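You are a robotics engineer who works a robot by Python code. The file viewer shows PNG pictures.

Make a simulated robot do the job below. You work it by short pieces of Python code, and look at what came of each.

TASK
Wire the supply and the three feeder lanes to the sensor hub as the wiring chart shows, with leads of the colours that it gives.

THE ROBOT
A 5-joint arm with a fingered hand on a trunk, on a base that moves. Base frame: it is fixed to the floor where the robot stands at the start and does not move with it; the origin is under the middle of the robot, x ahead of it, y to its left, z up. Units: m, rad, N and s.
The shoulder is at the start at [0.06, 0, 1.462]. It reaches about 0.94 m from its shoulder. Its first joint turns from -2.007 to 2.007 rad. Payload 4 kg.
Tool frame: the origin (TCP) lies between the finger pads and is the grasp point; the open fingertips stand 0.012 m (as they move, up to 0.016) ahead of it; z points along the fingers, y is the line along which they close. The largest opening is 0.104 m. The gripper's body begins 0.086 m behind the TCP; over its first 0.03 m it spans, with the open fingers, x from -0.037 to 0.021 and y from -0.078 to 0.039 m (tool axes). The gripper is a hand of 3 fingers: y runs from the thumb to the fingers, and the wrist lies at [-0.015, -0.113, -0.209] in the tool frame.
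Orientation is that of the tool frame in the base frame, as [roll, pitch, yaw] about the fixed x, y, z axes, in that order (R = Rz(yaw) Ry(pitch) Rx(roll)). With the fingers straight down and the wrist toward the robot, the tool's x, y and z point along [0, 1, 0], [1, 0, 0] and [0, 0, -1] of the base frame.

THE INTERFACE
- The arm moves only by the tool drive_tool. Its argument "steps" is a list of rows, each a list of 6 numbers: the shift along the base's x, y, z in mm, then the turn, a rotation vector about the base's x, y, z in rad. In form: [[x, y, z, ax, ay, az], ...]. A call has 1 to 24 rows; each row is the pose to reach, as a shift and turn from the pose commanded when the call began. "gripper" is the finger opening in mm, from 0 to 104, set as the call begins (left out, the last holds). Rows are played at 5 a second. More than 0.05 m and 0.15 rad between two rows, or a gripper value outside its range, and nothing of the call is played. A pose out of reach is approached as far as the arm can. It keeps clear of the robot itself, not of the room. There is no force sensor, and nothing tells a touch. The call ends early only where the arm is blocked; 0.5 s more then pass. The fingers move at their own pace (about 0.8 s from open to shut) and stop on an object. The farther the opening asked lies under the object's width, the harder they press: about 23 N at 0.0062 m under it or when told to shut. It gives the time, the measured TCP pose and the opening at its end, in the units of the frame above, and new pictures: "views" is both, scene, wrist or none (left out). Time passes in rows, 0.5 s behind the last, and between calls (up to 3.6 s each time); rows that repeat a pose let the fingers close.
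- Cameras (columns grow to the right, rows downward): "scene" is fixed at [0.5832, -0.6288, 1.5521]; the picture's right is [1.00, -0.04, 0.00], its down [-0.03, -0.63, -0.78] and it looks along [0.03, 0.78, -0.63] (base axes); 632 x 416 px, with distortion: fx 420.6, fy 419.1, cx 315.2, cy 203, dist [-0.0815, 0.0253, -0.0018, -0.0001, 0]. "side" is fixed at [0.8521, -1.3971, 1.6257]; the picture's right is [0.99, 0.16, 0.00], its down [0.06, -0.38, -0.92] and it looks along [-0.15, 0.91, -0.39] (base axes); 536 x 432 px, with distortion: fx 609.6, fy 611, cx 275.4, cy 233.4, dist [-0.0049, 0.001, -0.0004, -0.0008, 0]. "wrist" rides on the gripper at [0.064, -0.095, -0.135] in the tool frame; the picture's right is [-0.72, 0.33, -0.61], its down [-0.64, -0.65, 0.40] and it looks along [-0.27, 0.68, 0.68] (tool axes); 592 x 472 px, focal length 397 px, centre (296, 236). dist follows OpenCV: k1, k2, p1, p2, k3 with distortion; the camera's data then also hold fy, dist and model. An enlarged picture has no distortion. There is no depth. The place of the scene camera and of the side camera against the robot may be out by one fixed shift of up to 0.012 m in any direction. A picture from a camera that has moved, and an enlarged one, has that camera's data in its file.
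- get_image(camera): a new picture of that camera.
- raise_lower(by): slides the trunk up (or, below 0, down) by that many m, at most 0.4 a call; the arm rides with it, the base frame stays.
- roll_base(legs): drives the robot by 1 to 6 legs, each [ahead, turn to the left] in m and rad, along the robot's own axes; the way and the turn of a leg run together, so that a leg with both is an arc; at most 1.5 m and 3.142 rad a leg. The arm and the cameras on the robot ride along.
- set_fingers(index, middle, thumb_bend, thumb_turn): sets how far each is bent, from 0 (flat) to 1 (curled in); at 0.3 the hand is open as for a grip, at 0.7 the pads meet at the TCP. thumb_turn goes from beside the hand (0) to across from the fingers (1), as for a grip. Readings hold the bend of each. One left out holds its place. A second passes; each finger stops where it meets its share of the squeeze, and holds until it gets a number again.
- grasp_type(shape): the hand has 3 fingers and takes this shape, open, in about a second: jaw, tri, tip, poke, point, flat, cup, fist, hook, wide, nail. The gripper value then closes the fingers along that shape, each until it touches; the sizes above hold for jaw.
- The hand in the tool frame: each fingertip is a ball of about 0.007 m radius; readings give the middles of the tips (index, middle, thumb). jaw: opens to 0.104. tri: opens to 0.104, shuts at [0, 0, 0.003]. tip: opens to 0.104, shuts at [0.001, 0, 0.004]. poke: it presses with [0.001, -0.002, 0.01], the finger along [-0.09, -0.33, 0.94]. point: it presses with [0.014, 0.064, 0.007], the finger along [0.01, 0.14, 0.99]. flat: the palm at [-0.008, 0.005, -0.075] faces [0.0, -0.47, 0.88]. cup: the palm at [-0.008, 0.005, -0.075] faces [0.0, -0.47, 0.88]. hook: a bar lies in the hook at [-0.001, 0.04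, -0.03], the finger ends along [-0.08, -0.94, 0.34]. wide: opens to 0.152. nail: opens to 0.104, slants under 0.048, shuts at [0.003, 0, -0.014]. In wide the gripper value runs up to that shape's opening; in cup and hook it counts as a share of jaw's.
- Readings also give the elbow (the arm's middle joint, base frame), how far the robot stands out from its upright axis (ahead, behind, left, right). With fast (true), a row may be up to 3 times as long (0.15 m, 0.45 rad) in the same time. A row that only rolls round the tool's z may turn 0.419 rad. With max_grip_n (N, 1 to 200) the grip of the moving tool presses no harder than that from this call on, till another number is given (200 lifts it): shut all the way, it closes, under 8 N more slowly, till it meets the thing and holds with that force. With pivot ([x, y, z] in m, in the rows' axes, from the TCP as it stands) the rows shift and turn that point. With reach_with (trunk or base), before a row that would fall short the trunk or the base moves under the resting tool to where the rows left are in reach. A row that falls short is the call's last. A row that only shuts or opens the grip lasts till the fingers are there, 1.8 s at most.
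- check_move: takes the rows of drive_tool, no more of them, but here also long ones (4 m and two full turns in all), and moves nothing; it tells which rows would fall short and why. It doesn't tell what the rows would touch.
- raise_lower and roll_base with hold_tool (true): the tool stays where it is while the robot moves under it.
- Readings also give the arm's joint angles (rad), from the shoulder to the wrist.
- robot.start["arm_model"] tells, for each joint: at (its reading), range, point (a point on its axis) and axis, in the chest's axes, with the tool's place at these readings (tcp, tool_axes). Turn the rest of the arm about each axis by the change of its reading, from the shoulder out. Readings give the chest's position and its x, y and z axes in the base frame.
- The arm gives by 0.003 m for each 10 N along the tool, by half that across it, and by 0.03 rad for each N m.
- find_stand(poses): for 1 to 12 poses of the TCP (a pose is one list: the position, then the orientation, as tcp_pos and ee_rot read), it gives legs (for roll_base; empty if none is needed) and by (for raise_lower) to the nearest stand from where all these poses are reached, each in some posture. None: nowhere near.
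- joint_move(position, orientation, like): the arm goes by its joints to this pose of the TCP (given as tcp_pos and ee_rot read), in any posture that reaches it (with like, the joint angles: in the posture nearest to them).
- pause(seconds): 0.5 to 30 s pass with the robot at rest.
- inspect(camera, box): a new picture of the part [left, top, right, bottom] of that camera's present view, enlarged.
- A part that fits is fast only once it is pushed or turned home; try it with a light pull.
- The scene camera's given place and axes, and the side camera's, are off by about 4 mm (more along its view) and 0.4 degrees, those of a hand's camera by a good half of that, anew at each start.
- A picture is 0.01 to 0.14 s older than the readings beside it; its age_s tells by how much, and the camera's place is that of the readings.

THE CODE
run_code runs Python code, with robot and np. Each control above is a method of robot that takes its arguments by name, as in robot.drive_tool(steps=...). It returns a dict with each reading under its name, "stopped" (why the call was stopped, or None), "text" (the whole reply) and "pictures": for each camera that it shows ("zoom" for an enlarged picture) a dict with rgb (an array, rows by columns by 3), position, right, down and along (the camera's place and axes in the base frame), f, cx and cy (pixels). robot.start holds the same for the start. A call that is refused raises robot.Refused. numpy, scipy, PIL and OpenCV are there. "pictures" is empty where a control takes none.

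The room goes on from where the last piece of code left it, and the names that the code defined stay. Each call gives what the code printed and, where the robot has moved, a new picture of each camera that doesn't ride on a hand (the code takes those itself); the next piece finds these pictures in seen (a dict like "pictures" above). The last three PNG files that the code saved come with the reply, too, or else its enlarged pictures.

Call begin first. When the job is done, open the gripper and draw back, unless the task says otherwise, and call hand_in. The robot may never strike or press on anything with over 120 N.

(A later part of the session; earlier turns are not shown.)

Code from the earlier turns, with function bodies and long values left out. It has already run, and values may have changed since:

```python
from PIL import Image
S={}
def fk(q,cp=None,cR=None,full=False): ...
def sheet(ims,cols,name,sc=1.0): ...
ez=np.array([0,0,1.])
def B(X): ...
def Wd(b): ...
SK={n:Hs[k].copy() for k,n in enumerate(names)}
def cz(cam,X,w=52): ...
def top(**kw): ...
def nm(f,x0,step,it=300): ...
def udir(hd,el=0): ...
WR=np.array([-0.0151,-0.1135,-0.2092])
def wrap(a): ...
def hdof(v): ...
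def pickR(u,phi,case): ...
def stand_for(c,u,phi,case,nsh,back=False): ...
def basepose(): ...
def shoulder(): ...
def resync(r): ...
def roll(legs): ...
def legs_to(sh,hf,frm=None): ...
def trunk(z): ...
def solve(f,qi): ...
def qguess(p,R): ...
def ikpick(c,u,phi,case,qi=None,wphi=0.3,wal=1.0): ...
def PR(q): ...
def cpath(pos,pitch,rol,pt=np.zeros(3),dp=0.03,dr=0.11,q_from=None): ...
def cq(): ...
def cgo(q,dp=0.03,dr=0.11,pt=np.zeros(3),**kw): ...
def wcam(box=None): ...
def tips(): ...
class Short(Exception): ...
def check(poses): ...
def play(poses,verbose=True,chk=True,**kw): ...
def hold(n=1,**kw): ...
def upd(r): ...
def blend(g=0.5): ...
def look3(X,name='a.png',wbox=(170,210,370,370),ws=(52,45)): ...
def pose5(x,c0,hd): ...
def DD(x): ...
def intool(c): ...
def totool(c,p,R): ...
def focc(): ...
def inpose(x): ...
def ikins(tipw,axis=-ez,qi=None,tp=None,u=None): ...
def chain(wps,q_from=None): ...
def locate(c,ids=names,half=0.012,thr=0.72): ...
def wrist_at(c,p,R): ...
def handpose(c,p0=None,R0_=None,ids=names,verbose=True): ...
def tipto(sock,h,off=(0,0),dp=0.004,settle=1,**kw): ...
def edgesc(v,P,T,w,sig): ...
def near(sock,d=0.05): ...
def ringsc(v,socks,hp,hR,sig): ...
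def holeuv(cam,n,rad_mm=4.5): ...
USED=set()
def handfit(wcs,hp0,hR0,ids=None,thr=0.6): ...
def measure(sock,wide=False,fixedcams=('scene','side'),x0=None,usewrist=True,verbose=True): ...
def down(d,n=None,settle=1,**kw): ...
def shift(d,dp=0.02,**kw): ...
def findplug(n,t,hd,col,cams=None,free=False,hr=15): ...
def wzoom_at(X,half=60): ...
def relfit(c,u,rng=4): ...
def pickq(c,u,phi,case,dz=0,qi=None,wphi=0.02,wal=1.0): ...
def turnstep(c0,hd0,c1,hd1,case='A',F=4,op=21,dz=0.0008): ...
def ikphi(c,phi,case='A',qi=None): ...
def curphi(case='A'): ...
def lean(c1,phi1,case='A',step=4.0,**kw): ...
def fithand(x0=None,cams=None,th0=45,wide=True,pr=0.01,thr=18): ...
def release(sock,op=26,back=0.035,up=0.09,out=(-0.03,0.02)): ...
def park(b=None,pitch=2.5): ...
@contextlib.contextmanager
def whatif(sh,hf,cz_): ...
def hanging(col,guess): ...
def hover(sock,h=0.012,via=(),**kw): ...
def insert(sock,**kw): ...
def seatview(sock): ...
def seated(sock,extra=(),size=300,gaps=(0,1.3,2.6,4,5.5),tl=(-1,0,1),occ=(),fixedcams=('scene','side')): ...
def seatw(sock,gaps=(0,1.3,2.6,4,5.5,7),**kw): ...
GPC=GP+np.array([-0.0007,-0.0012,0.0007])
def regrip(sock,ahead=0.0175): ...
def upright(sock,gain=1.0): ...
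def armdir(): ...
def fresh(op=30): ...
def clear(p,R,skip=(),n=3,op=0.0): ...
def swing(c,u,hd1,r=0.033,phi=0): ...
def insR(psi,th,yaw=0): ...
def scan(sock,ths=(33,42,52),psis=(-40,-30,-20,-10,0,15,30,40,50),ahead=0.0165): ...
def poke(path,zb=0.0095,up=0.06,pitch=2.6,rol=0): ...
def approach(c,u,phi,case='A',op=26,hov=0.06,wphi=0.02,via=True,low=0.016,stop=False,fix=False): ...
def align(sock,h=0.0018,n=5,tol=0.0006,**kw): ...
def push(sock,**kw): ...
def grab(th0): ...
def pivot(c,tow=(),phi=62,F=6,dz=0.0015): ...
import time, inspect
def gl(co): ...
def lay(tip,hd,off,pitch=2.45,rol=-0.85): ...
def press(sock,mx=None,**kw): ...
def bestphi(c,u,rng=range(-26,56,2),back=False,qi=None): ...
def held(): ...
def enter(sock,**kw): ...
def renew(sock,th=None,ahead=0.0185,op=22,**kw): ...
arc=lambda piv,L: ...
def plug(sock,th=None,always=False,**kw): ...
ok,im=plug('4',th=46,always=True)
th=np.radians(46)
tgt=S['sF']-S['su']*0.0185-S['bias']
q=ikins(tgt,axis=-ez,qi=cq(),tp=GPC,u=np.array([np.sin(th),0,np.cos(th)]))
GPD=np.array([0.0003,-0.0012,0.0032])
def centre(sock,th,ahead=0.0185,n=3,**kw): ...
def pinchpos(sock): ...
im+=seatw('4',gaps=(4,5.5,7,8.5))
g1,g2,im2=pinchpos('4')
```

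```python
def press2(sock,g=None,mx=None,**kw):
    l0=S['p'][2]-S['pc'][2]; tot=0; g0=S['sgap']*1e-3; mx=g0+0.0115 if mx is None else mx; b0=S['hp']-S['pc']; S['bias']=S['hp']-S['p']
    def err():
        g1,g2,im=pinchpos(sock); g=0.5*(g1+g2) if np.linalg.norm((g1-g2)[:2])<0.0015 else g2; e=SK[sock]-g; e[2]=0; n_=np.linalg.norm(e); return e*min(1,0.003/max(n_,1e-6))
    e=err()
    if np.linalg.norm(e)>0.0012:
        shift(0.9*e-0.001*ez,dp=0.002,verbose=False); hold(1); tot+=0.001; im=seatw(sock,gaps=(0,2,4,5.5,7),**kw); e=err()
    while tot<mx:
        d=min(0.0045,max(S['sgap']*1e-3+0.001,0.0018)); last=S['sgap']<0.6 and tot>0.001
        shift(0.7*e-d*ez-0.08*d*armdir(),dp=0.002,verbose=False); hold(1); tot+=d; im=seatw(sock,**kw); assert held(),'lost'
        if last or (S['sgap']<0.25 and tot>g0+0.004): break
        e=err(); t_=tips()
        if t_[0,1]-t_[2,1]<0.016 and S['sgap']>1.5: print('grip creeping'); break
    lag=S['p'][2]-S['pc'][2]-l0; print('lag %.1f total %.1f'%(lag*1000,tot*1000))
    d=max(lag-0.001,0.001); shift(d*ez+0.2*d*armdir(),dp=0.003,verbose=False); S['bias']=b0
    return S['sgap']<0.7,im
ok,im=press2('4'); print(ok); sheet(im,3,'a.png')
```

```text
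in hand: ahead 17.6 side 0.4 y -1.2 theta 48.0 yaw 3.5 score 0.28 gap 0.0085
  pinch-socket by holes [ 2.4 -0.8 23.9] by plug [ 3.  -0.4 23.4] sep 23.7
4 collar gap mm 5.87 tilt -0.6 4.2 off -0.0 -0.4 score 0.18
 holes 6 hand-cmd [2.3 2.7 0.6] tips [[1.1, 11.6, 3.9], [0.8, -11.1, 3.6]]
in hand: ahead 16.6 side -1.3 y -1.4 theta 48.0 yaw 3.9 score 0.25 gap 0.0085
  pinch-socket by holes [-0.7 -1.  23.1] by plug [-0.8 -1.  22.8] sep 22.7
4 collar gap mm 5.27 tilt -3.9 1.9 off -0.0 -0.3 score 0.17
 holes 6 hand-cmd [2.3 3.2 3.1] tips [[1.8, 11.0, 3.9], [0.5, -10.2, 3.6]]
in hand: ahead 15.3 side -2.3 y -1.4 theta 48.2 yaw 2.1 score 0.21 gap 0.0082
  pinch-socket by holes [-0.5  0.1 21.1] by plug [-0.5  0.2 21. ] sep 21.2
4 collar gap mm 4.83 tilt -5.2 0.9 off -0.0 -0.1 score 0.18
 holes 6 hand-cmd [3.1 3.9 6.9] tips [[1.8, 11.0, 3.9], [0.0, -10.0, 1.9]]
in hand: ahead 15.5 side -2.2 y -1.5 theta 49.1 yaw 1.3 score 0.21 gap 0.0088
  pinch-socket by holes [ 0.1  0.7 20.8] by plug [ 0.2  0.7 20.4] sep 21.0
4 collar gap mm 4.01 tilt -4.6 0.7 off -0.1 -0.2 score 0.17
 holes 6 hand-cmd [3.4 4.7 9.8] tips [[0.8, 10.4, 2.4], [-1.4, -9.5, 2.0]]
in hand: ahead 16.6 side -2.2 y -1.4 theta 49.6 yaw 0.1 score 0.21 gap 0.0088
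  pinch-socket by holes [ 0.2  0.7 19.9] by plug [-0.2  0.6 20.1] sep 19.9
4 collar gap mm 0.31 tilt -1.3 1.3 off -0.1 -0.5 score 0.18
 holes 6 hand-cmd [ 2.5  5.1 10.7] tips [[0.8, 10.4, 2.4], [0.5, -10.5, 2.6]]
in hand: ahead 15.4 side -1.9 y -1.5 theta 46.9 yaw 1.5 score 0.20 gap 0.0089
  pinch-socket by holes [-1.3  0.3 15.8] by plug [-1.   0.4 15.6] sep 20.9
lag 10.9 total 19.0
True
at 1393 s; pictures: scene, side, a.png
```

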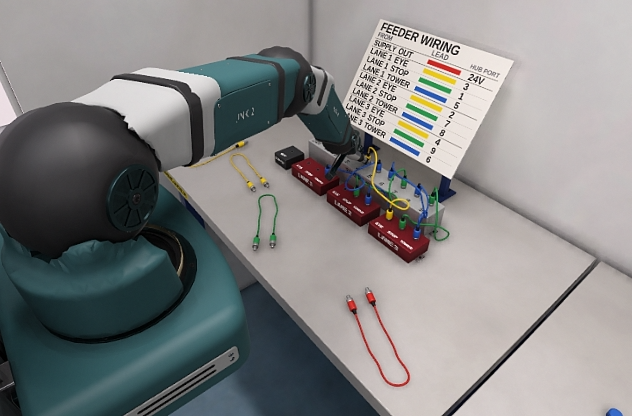

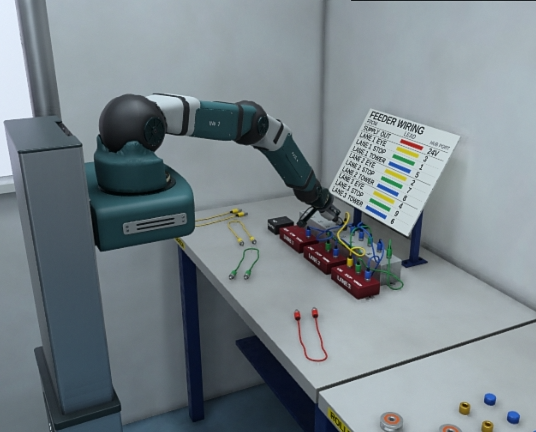

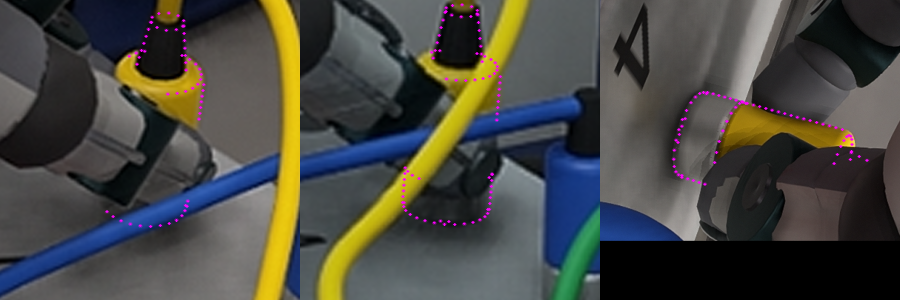

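```python
hold(2,gripper=22); USED.add('4'); im=seatw('4'); zt=S['Rc'][:,2]; shift(-0.03*zt+Wd([0,0.004,0.003]),dp=0.008,verbose=False); shift(Wd([-0.04,0.03,0.10]))
im+=seated('4')+seated('5')
a=cz('scene',Wd([0.77,-0.2,0.95]),70); b=cz('side',Wd([0.77,-0.2,0.95]),60); sheet(im,4,'a.png'); sheet([a['rgb'],b['rgb']],2,'b.png'); print(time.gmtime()[3:5])
```

```text
4 collar gap mm 0.40 tilt -2.3 0.6 off 0.1 -0.2 score 0.22
 holes 6 hand-cmd [1.5 3.5 1.5] tips [[0.3, 18.5, 4.4], [1.2, -18.8, 2.9]]
t 1398.0 pB [ 0.7528 -0.1483  1.0656] err mm [ 0.3  0.2 -1.8] rot [ 0.002 -0.001  0.001] q [-0.586  1.187  1.288 -0.319 -1.044] gap 0.0239 cz 1.3851
4 collar gap mm -0.30 tilt -4.0 -1.5 off 0.0 -0.2 score 0.37
5 collar gap mm 0.14 tilt 1.5 0.2 off -0.0 0.2 score 0.40
(4, 57)
at 1398 s; pictures: scene, side, a.png, b.png
```

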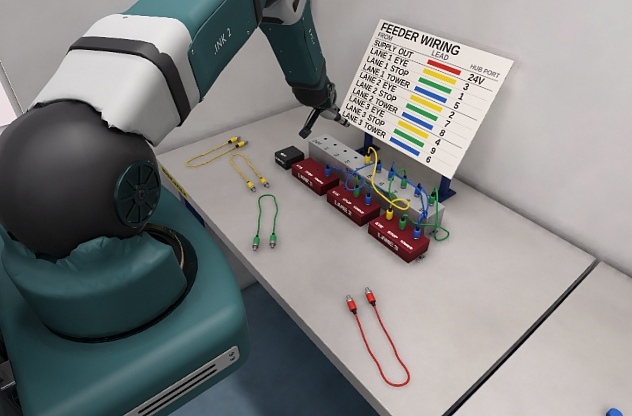

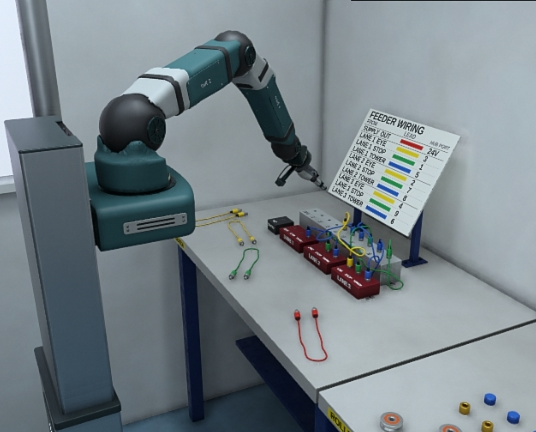

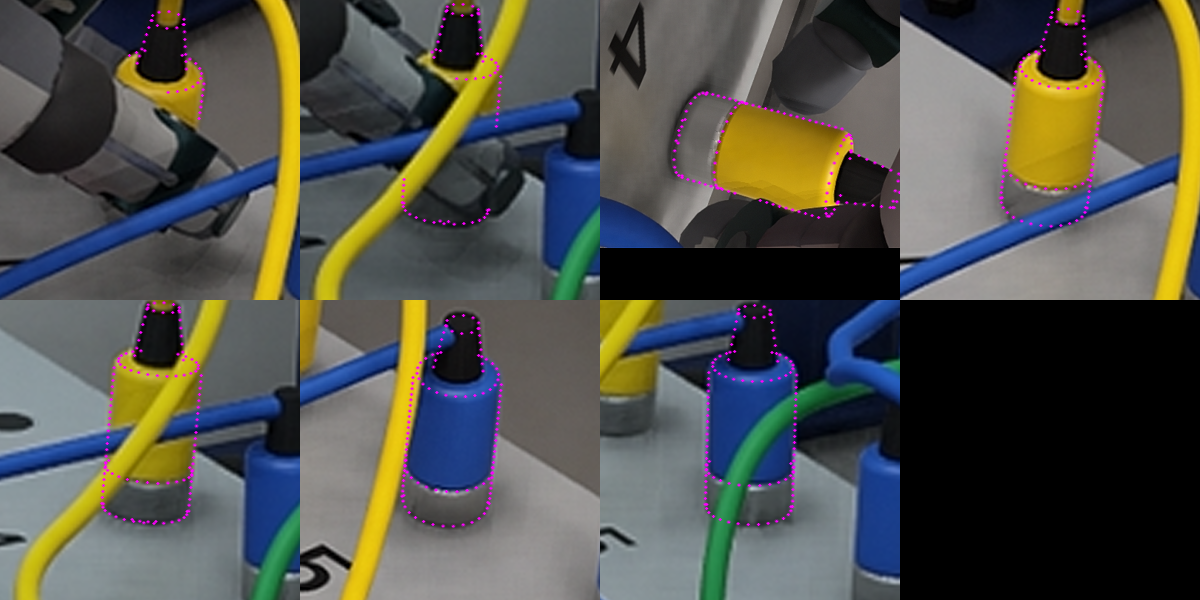

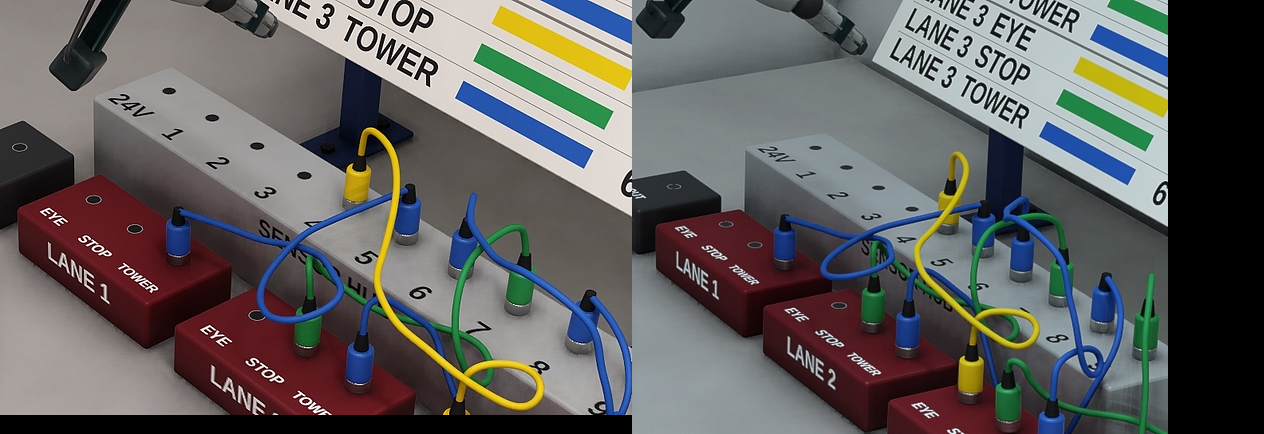

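```python
park([0.48,-0.25,1.2]); lg_=legs_to([0.10,-0.20],0); print(lg_); roll(lg_); S['bias']=np.array([0,0,0.0012])
Image.fromarray(top(n0=0.38,t0=-0.7,t1=0.33)).save('b.png')
```

```text
[[0, np.float64(-1.5384029824790897)], [np.float64(-0.3638802411650079), 0], [0, np.float64(1.519104941098421)]]
base [ 0.0337 -0.2011] hd 2.0 shoulder [ 0.0959 -0.1983  1.3847]
at 1410 s; pictures: scene, side, b.png
```

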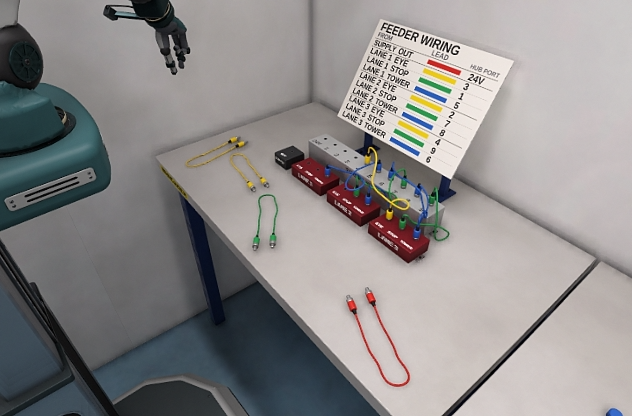

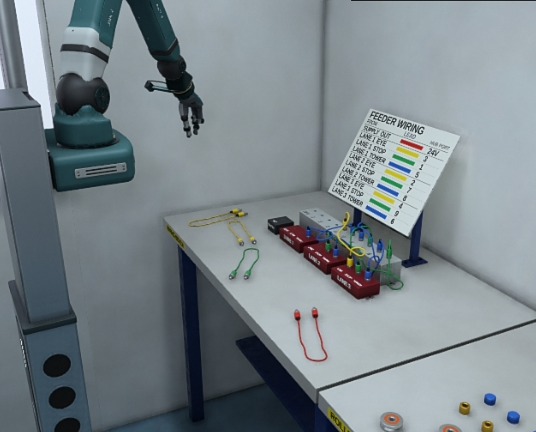

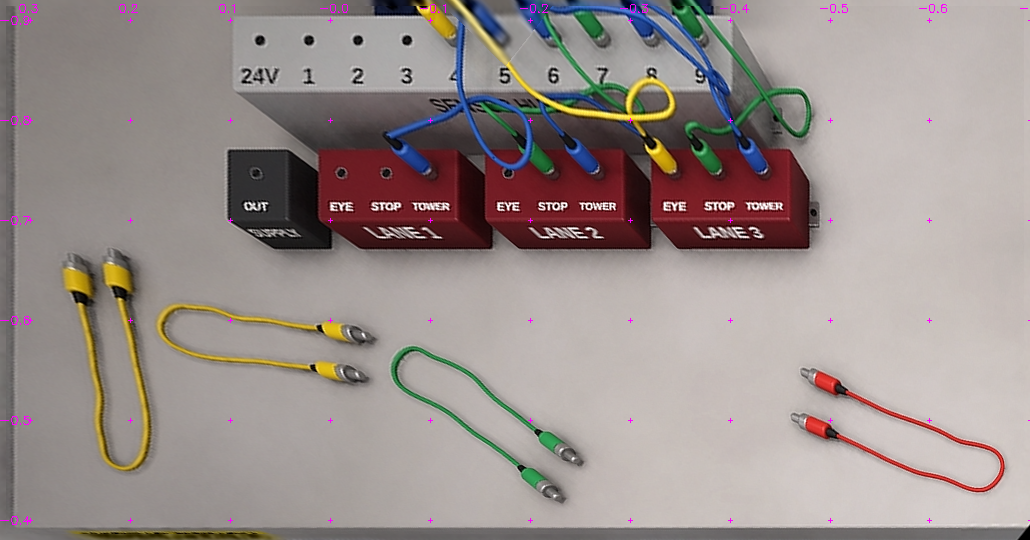

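```python
ims=[]; GG=[]
for a_ in [(0.473,-0.222,-140),(0.44,-0.206,-138)]:
    c,u,im=findplug(*a_,'g'); ims+=im; GG.append((c,u))
    for ph in (44,50,56):
        try:
            q=ikphi(c,ph,'A',np.array([0.1,1.7,0.7,1.7,-2.05])); p,R=fk(q); print(ph,q,'mis %.1f'%np.degrees(np.arcsin(R[:,1]@u)),clear(p,R,op=0.01,n=2),'wrist',B(p+R@WR))
        except AssertionError as e: print(ph,'fail',e)
sheet(ims,4,'a.png')
```

```text
plug centre [ 0.4779 -0.2214  0.868 ] hd -126.6 el 0.0 score 0.46
44 [-0.0078  1.8316  0.6238  1.6449 -2.128 ] mis -3.5 [(56, 'fl1', 'lane'), (57, 'wrist', '1T')] wrist [ 0.6672 -0.1728  1.0103]
50 fail (array([-0.0091,  2.0497,  0.2147,  1.8911, -2.0424]), array([-0.5708, -0.3617,  0.4488, -0.9921, -1.5005]))
56 fail (array([-0.0102,  2.0519,  0.2147,  1.8931, -1.9763]), array([-2.9106, -1.8444,  2.2994, -4.7662, -7.7871]))
plug centre [ 0.4415 -0.204   0.868 ] hd -129.2 el 0.0 score 0.47
44 [-0.0632  1.701   0.94    1.4593 -2.128 ] mis 2.2 [(76, 'wrist', '1T'), (78, 'fl2', 'lane')] wrist [ 0.6278 -0.145   1.0103]
50 [-0.0644  1.8043  0.7603  1.6086 -2.0383] mis -0.5 [(56, 'wrist', '1T'), (60, 'wrist', 'lane')] wrist [ 0.6394 -0.1432  0.9929]
56 [-0.0647  1.9585  0.4847  1.8061 -1.9563] mis -2.7 [(38, 'wrist', '1T'), (39, 'wrist', 'lane')] wrist [ 0.6497 -0.1419  0.9741]
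at 1410 s; pictures: a.png
```

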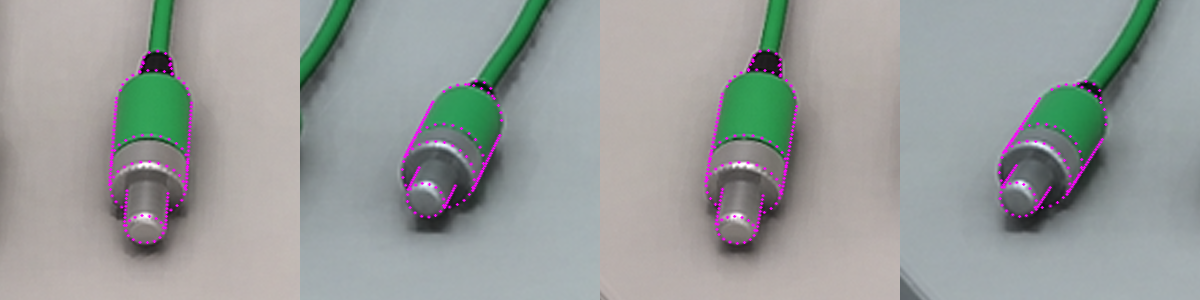

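```python
c,u=GG[1]; fresh(24)
q=ikphi(c+[0,0,0.10],52,'A',np.array([-0.06,1.7,0.8,1.7,-2.05])); p,R=fk(q); print(PR(q),B(p))
play(chain([((0.50,-0.21,1.12),3.0,-1.3),((0.47,-0.205,1.04),3.6,-2.0),(B(p),*PR(q))]))
c,u,im2=approach(c,u,52,op=23,fix=True,via=False)
a=cz('scene',c,50); b=cz('side',c,45); sheet([a['rgb'],b['rgb'],im2],2,'a.png')
```

```text
(np.float64(4.198280316041133), np.float64(-2.010219364674996)) [ 0.4436 -0.2015  0.9699]
t 1419.3 pB [ 0.4445 -0.203   0.9697] err mm [ 0.9 -1.5 -0.2] rot [ 0.001 -0.005 -0.   ] q [-0.063  1.485  1.138  1.573 -2.007] gap 0.0206 cz 1.3847
{'mis': -1.3}
 wrist sees offset [ 0.6 -2.7 -0.4] score 0.36
{'mis': -1.4} gap 0.0208 z err 2.6
at 1422 s; pictures: scene, side, a.png
```

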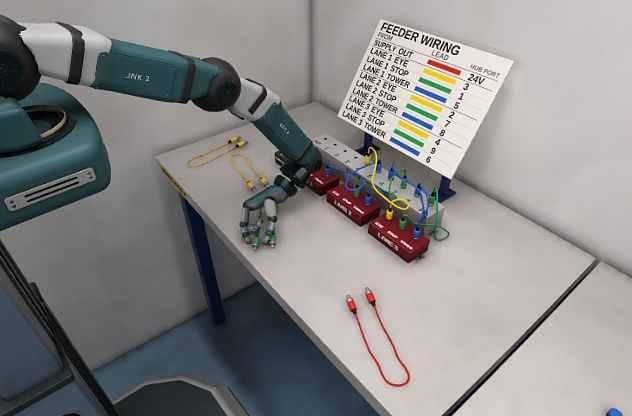

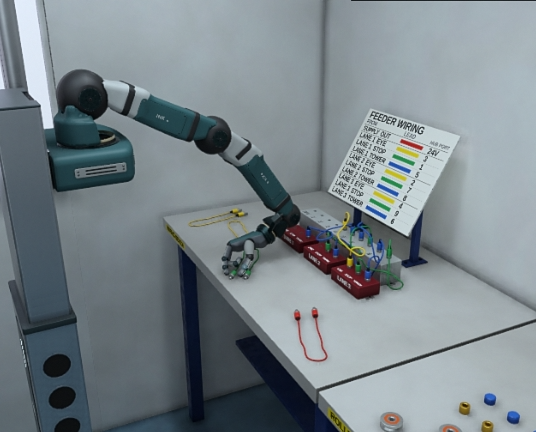

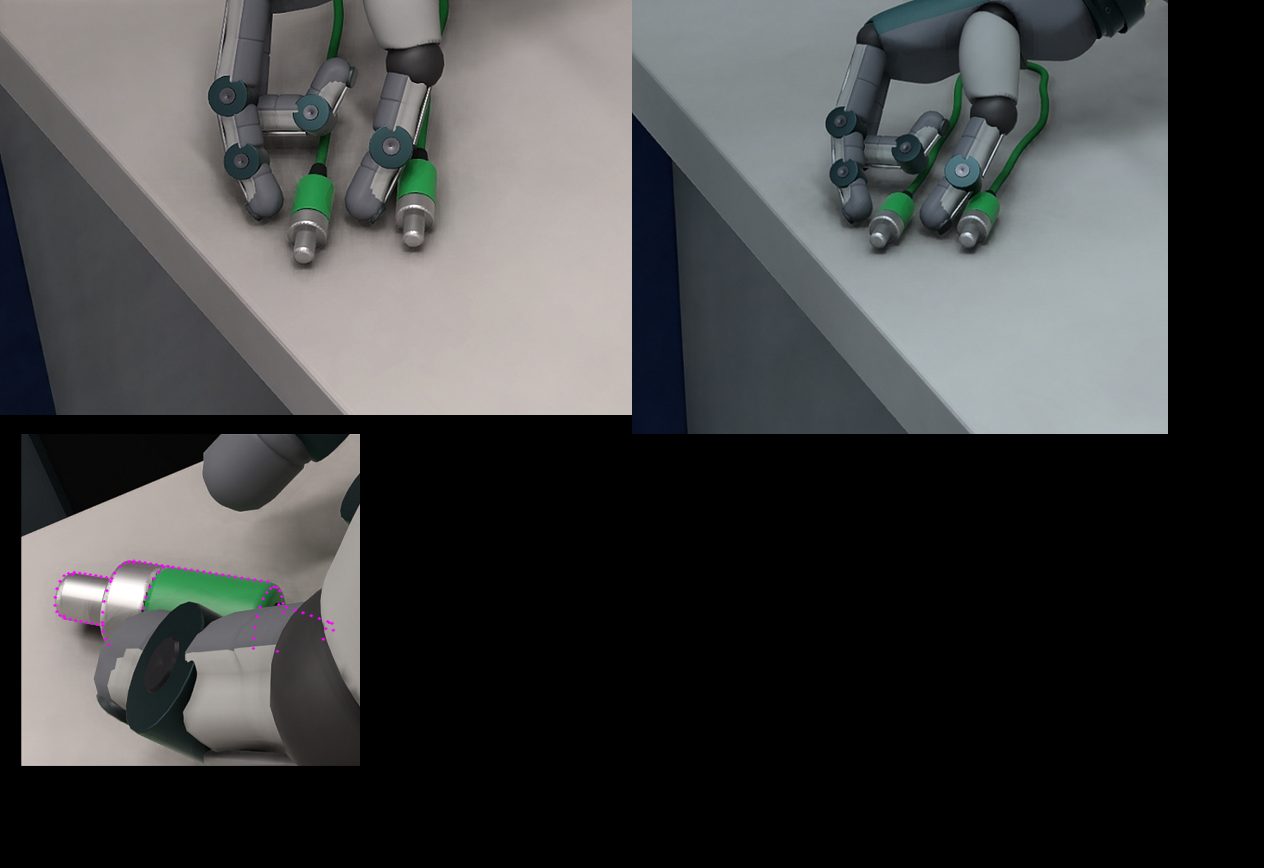

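```python
im=grab(38); a=cz('scene',c,40); sheet([a['rgb']]+im,2,'a.png')
```

```text
grip gap 0.0053 [[1.1, 9.3, 4.5], [0.8, -13.6, 3.1]]
in hand: ahead 17.3 side -0.3 y -0.7 theta 36.2 yaw -1.0 score 0.40 gap 0.0053
at 1424 s; pictures: scene, side, a.png
```

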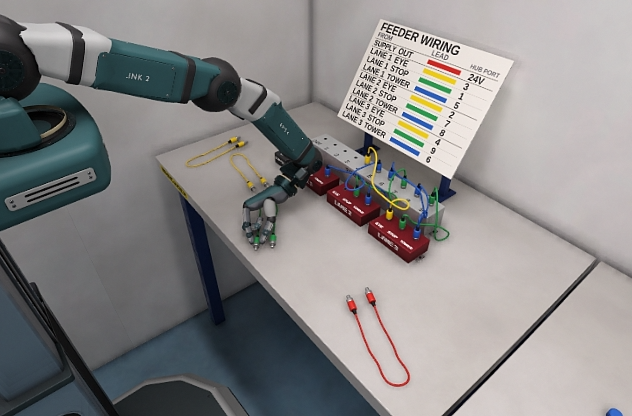

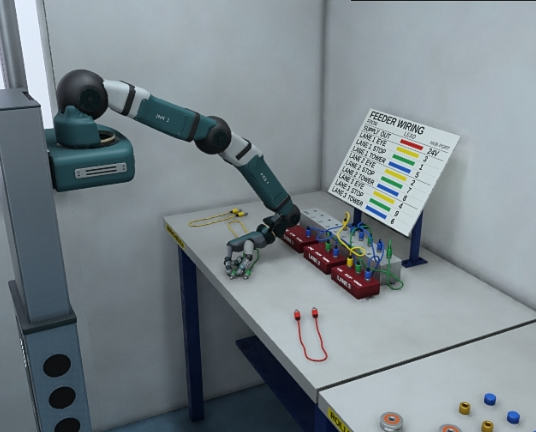

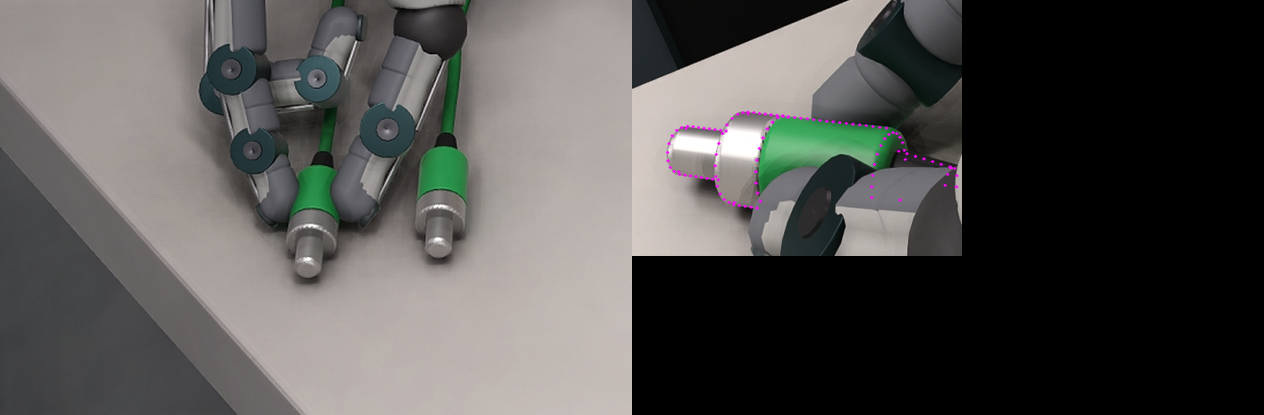

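```python
shift([0,0,0.04],verbose=False)
play(chain([((0.48,-0.19,0.99),3.7,-1.9),((0.53,-0.17,1.04),3.0,-1.35),((0.60,-0.13,1.03),2.5,-0.95)]))
im=fithand(S['hx'],thr=12); X=Wd([0.6,-0.15,0.93]); a=cz('scene',X,80); b=cz('side',X,70); sheet([a['rgb'],b['rgb']]+im,2,'a.png')
```

```text
t 1428.8 pB [ 0.5996 -0.1288  1.0296] err mm [-0.4  1.2 -0.4] rot [-0.001  0.001  0.002] q [-0.14   0.866  2.065 -0.429 -0.951] gap 0.0059 cz 1.3847
in hand: ahead 17.0 side 0.3 y -1.5 theta 41.3 yaw 0.3 score 0.38 gap 0.0059
at 1429 s; pictures: scene, side, a.png
```

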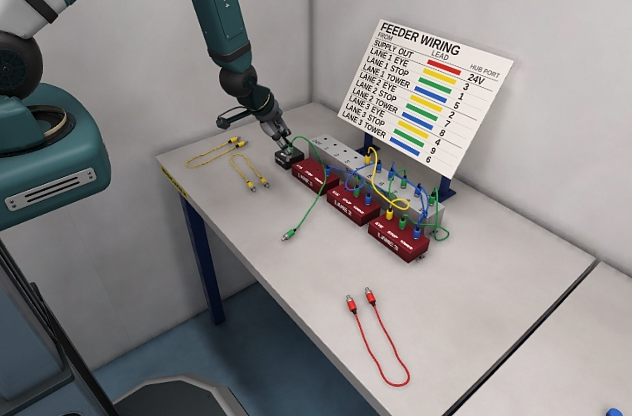

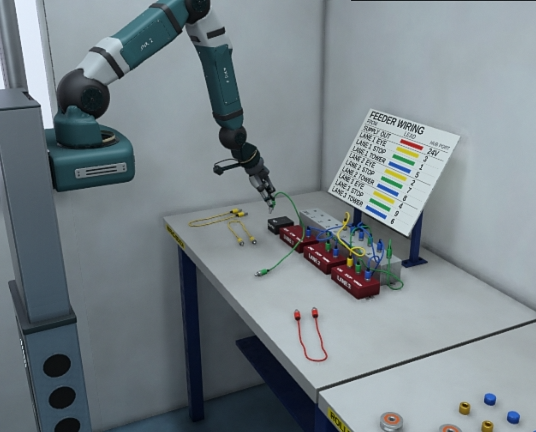

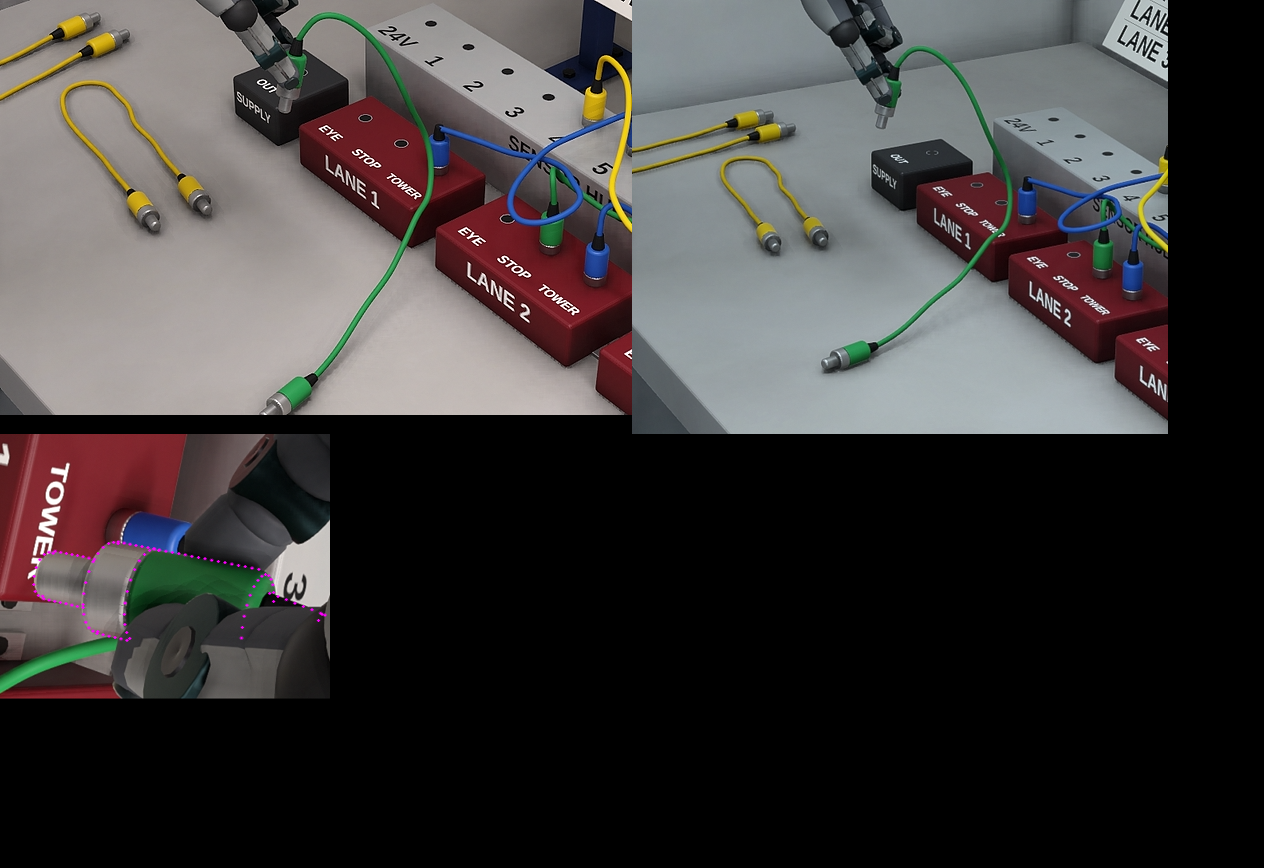

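```python
im=hover('1S',via=[((0.68,-0.10,1.0),2.3,-0.95,0.02)])
X=Wd([0.67,-0.15,0.92]); a=cz('scene',X,70); b=cz('side',X,60); sheet(im,3,'a.png'); sheet([a['rgb'],b['rgb']],2,'b.png'); print(clear(S['pc'],S['Rc']))
```

```text
in hand: ahead 16.3 side -0.4 y -1.4 theta 37.6 yaw -5.9 score 0.43 gap 0.005
 holes 7 [('1S', 0.7, 0.09), ('1E', 0.79, 0.03), ('1S', 0.77, 0.1)] sd [0.14 0.12 0.13]
ahead 17.1 side -0.6 y -1.1 th 39.7 yaw -1.8 scores [0.31 0.3  0.32] hand-cmd [1.  1.9 0.6] | TIP [ 1.21  3.37 11.44] tilt [1.4 4.4] gap 0.0057
[(23, 'ttip', '1T'), (33, 'ttip', 'lane'), (35, 'itip', 'hub')]
at 1433 s; pictures: scene, side, a.png, b.png
```

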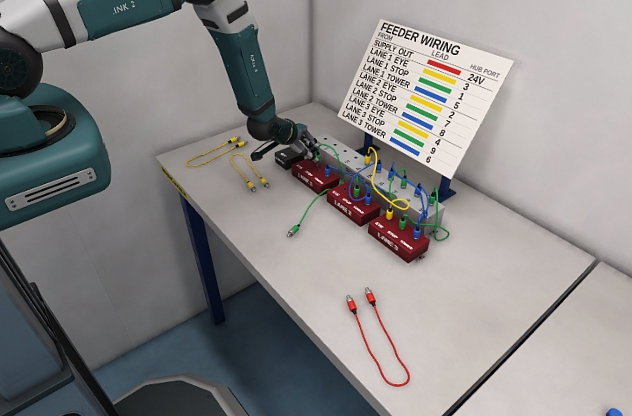

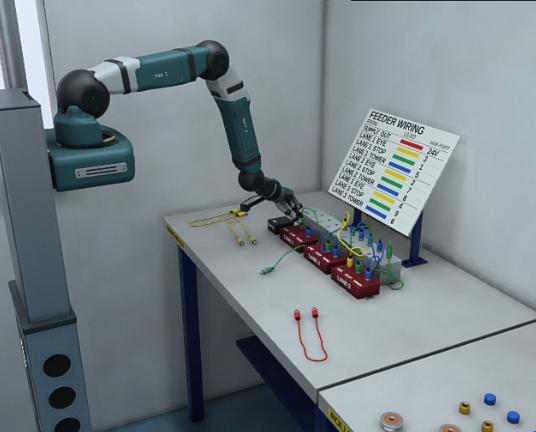

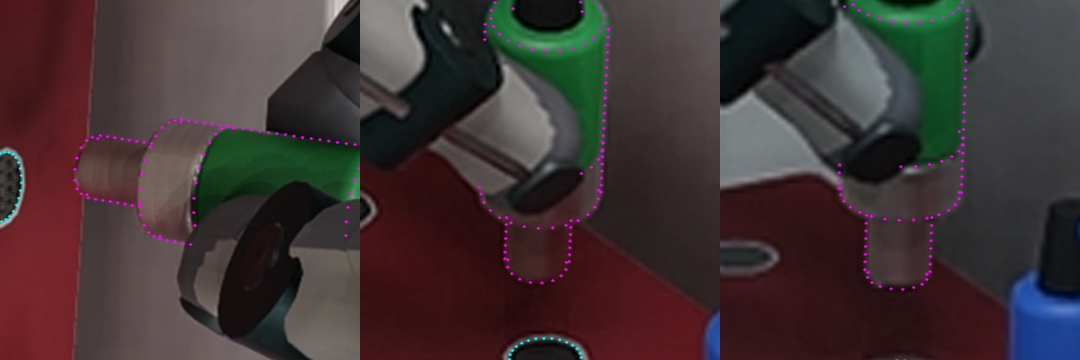

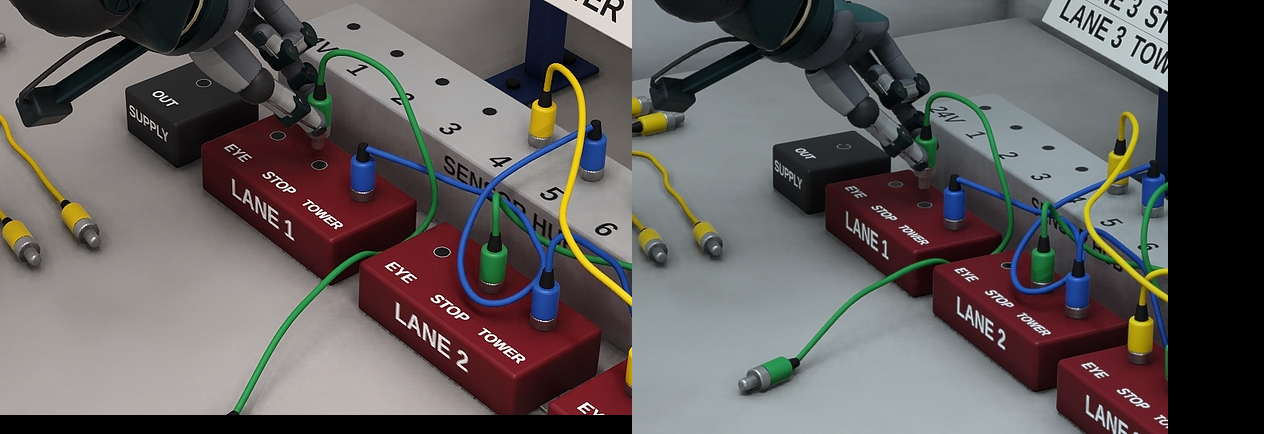

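```python
def plug2(sock,th=None,always=True,op=24,**kw):
    ok,im=align(sock,**kw)
    if not ok: print('not aligned'); return False,im
    ok,im2=enter(sock,**kw); im+=im2
    if not ok: return False,im
    t_=tips()
    if always or t_[0,1]-t_[2,1]<0.0205 or S['hx'][0]<15.5:
        th=S['hx'][3]*3 if th is None else th
        shift(0.001*ez,dp=0.002,verbose=False); hold(2,gripper=op); seatw(sock,gaps=(4,5.5,7,8.5),**kw); centre(sock,th,ahead=0.019,n=2,**kw)
        hold(3,gripper=0,max_grip_n=30); im+=seatw(sock,gaps=(4,5.5,7,8.5),**kw); assert held(),'regrip failed'
    ok,im2=press2(sock,**kw); print('inserted',ok); return ok,im+im2
ok,im=plug2('1S',th=42); sheet(im,3,'a.png',0.85)
```

```text
holes 7 [('1S', 0.67, 0.12), ('1E', 0.75, 0.02), ('1S', 0.74, 0.06)] sd [0.21 0.1  0.16]
ahead 17.1 side -0.6 y -1.3 th 39.4 yaw -2.7 scores [0.3  0.27 0.28] hand-cmd [2.  2.3 1.4] | TIP [1.34 0.09 2.76] tilt [-0.3 -0.6] gap 0.0057
 holes 7 [('1S', 0.65, 0.16), ('1E', 0.82, 0.03), ('1S', 0.69, 0.05)] sd [0.16 0.09 0.13]
ahead 17.1 side -0.6 y -1.3 th 39.4 yaw -2.8 scores [0.31 0.27 0.28] hand-cmd [2.7 2.4 0.9] | TIP [0.99 0.29 1.55] tilt [-0.1 -0.3] gap 0.0057
 holes 6 [('24V', 0.9, 0.57), ('3', 0.72, 0.51), ('OUT', 0.84, 0.38), ('1E', 0.74, 0.05), ('1S', 0.67, 0.21)] sd [0.17 0.18 0.17]
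ahead 16.7 side 0.1 y -1.8 th 39.4 yaw -2.7 scores [0.32 0.29 0.26] hand-cmd [3.  1.8 0.9] | TIP [-0.14 -0.35  1.98] tilt [0.1 0.2] gap 0.0057
1S collar gap mm 9.39 tilt -1.3 -0.7 off -0.0 -0.3 score 0.24
 holes 5 hand-cmd [2.5 2.5 2.6] tips [[0.8, 10.0, 4.7], [1.3, -12.7, 2.8]]
1S collar gap mm 6.45 tilt 1.7 -1.4 off -0.2 0.0 score 0.24
 holes 4 hand-cmd [2.1 3.  3.8] tips [[0.8, 10.0, 4.7], [1.5, -12.6, 3.8]]
1S collar gap mm 6.34 tilt 2.1 -0.8 off 0.1 0.0 score 0.29
 holes 3 hand-cmd [1.9 2.6 1.4] tips [[-0.4, 18.7, 3.8], [1.5, -20.0, 2.7]]
  centre err [ 0.3 -0.8  3.1]
1S collar gap mm 6.28 tilt 2.1 -0.8 off 0.0 0.1 score 0.30
 holes 3 hand-cmd [2.5 3.1 0.9] tips [[-0.4, 18.7, 3.8], [1.5, -20.0, 2.7]]
  centre err [-0.6 -0.5  0.5]
1S collar gap mm 6.39 tilt 2.0 -0.8 off -0.0 0.0 score 0.31
 holes 3 hand-cmd [2.4 2.8 1.4] tips [[-0.4, 18.7, 3.8], [1.5, -20.0, 2.7]]
1S collar gap mm 6.51 tilt 3.6 -1.2 off -0.2 -0.1 score 0.27
 holes 4 hand-cmd [2.1 3.2 1.5] tips [[0.6, 10.0, 4.6], [0.0, -12.1, 2.2]]
in hand: ahead 19.2 side 0.7 y -0.8 theta 38.5 yaw 0.8 score 0.32 gap 0.0086
  pinch-socket by holes [-1.   0.6 25.8] by plug [-0.8  0.7 25.8] sep 22.1
1S collar gap mm 5.62 tilt 1.3 -1.2 off -0.1 -0.0 score 0.25
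 holes 4 hand-cmd [3.2 3.7 4.1] tips [[0.2, 10.5, 4.3], [0.0, -12.1, 2.2]]
in hand: ahead 18.5 side 0.8 y -1.0 theta 37.9 yaw 1.1 score 0.31 gap 0.0086
  pinch-socket by holes [ 0.5  0.7 24. ] by plug [ 0.4  0.7 24.1] sep 22.6
1S collar gap mm 4.30 tilt -0.1 -1.5 off -0.0 -0.1 score 0.25
 holes 4 hand-cmd [3.8 4.2 6.9] tips [[0.2, 10.5, 4.3], [-1.7, -10.6, 1.9]]
in hand: ahead 18.7 side 0.6 y -1.2 theta 40.6 yaw -0.5 score 0.30 gap 0.0085
  pinch-socket by holes [ 0.9  0.8 22.6] by plug [ 0.6  0.8 22.6] sep 21.1
1S collar gap mm 0.37 tilt 0.7 -0.3 off 0.1 -0.1 score 0.24
 holes 4 hand-cmd [4.8 4.4 7.4] tips [[0.2, 10.5, 4.3], [-1.7, -10.6, 1.9]]
in hand: ahead 18.7 side 0.8 y -1.1 theta 38.8 yaw 1.1 score 0.29 gap 0.0085
  pinch-socket by holes [ 1.   0.3 18.6] by plug [ 0.6  0.3 18.7] sep 21.1
1S collar gap mm 0.31 tilt 0.5 -0.5 off 0.1 -0.1 score 0.23
 holes 4 hand-cmd [6.  4.6 8.6] tips [[0.2, 10.5, 4.3], [-1.7, -10.6, 1.9]]
lag 6.8 total 15.3
inserted True
at 1451 s; pictures: scene, side, a.png
```

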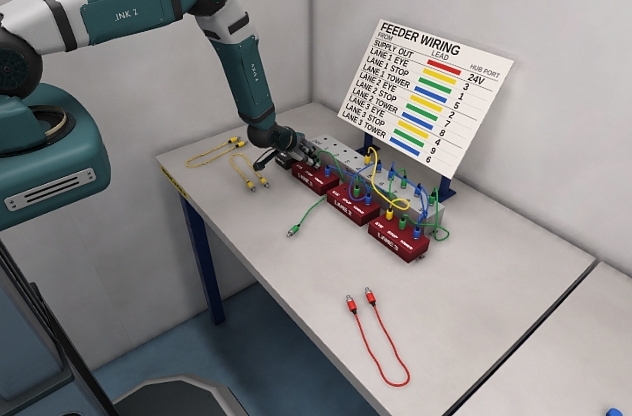

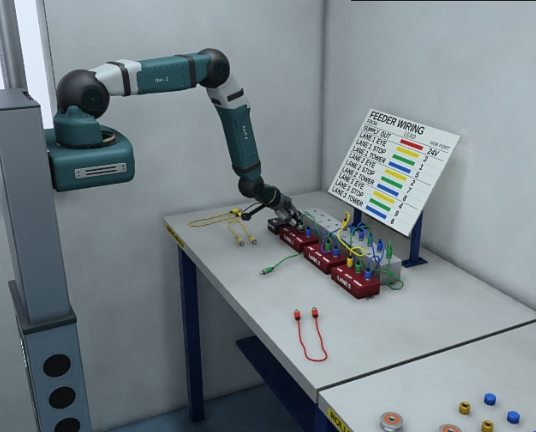

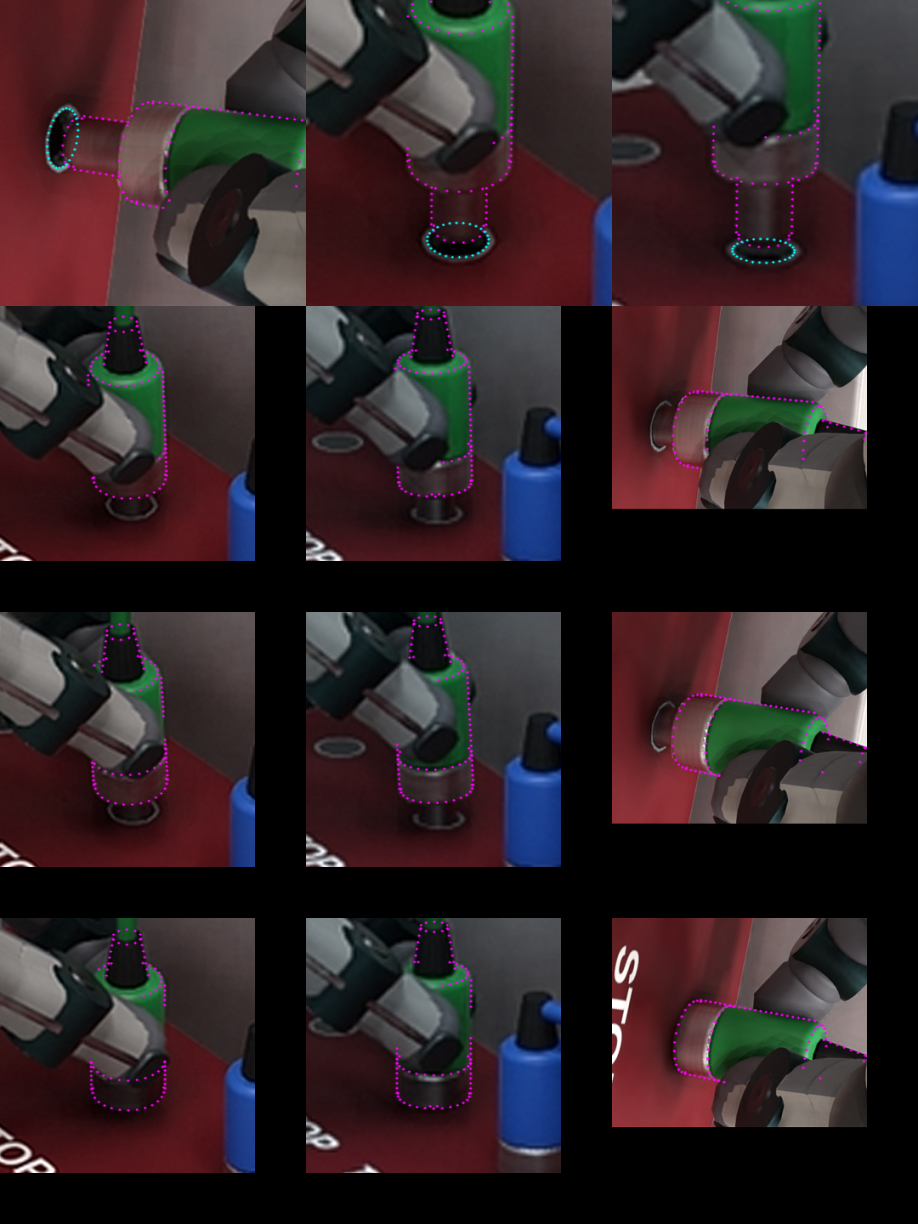

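```python
hold(2,gripper=24); im=seatw('1S'); release('1S',op=24,back=0.03,up=0.10,out=(-0.05,0.02)); S['bias']=np.array([0,0,0.0012])
c,u,im2=findplug(0.55,-0.002,-98,'y'); c2,u2,im3=findplug(0.59,-0.008,-98,'y'); cb=B(c)
play(chain([((0.58,0.0,1.03),2.5,-0.2)]),verbose=False)
poke([(cb[0]+0.020,cb[1]-0.001),(cb[0]-0.02,cb[1]+0.002),(cb[0]-0.07,cb[1]+0.014)],up=0.06); shift(Wd([0.04,0.05,0.15]))
sheet(im+im2+im3,4,'a.png'); Image.fromarray(top(n0=0.38,n1=0.8,t0=-0.35,t1=0.33,res=0.0007)).save('b.png')
```

```text
1S collar gap mm 0.28 tilt 1.6 0.3 off 0.3 -0.1 score 0.29
 holes 3 hand-cmd [1.7 2.7 1.1] tips [[0.1, 19.7, 3.6], [0.1, -20.7, 3.8]]
plug centre [ 0.5504 -0.0008  0.868 ] hd -99.2 el 0.0 score 0.44
plug centre [ 0.5896 -0.0087  0.868 ] hd -99.0 el 0.0 score 0.44
t 1469.0 pB [0.5193 0.0565 1.085 ] err mm [ 0.2 -1.5  0.3] rot [-0.005 -0.001 -0.001] q [-0.476  0.686  2.096 -0.178 -0.002] gap 0.0001 cz 1.3853
at 1469 s; pictures: scene, side, a.png, b.png
```

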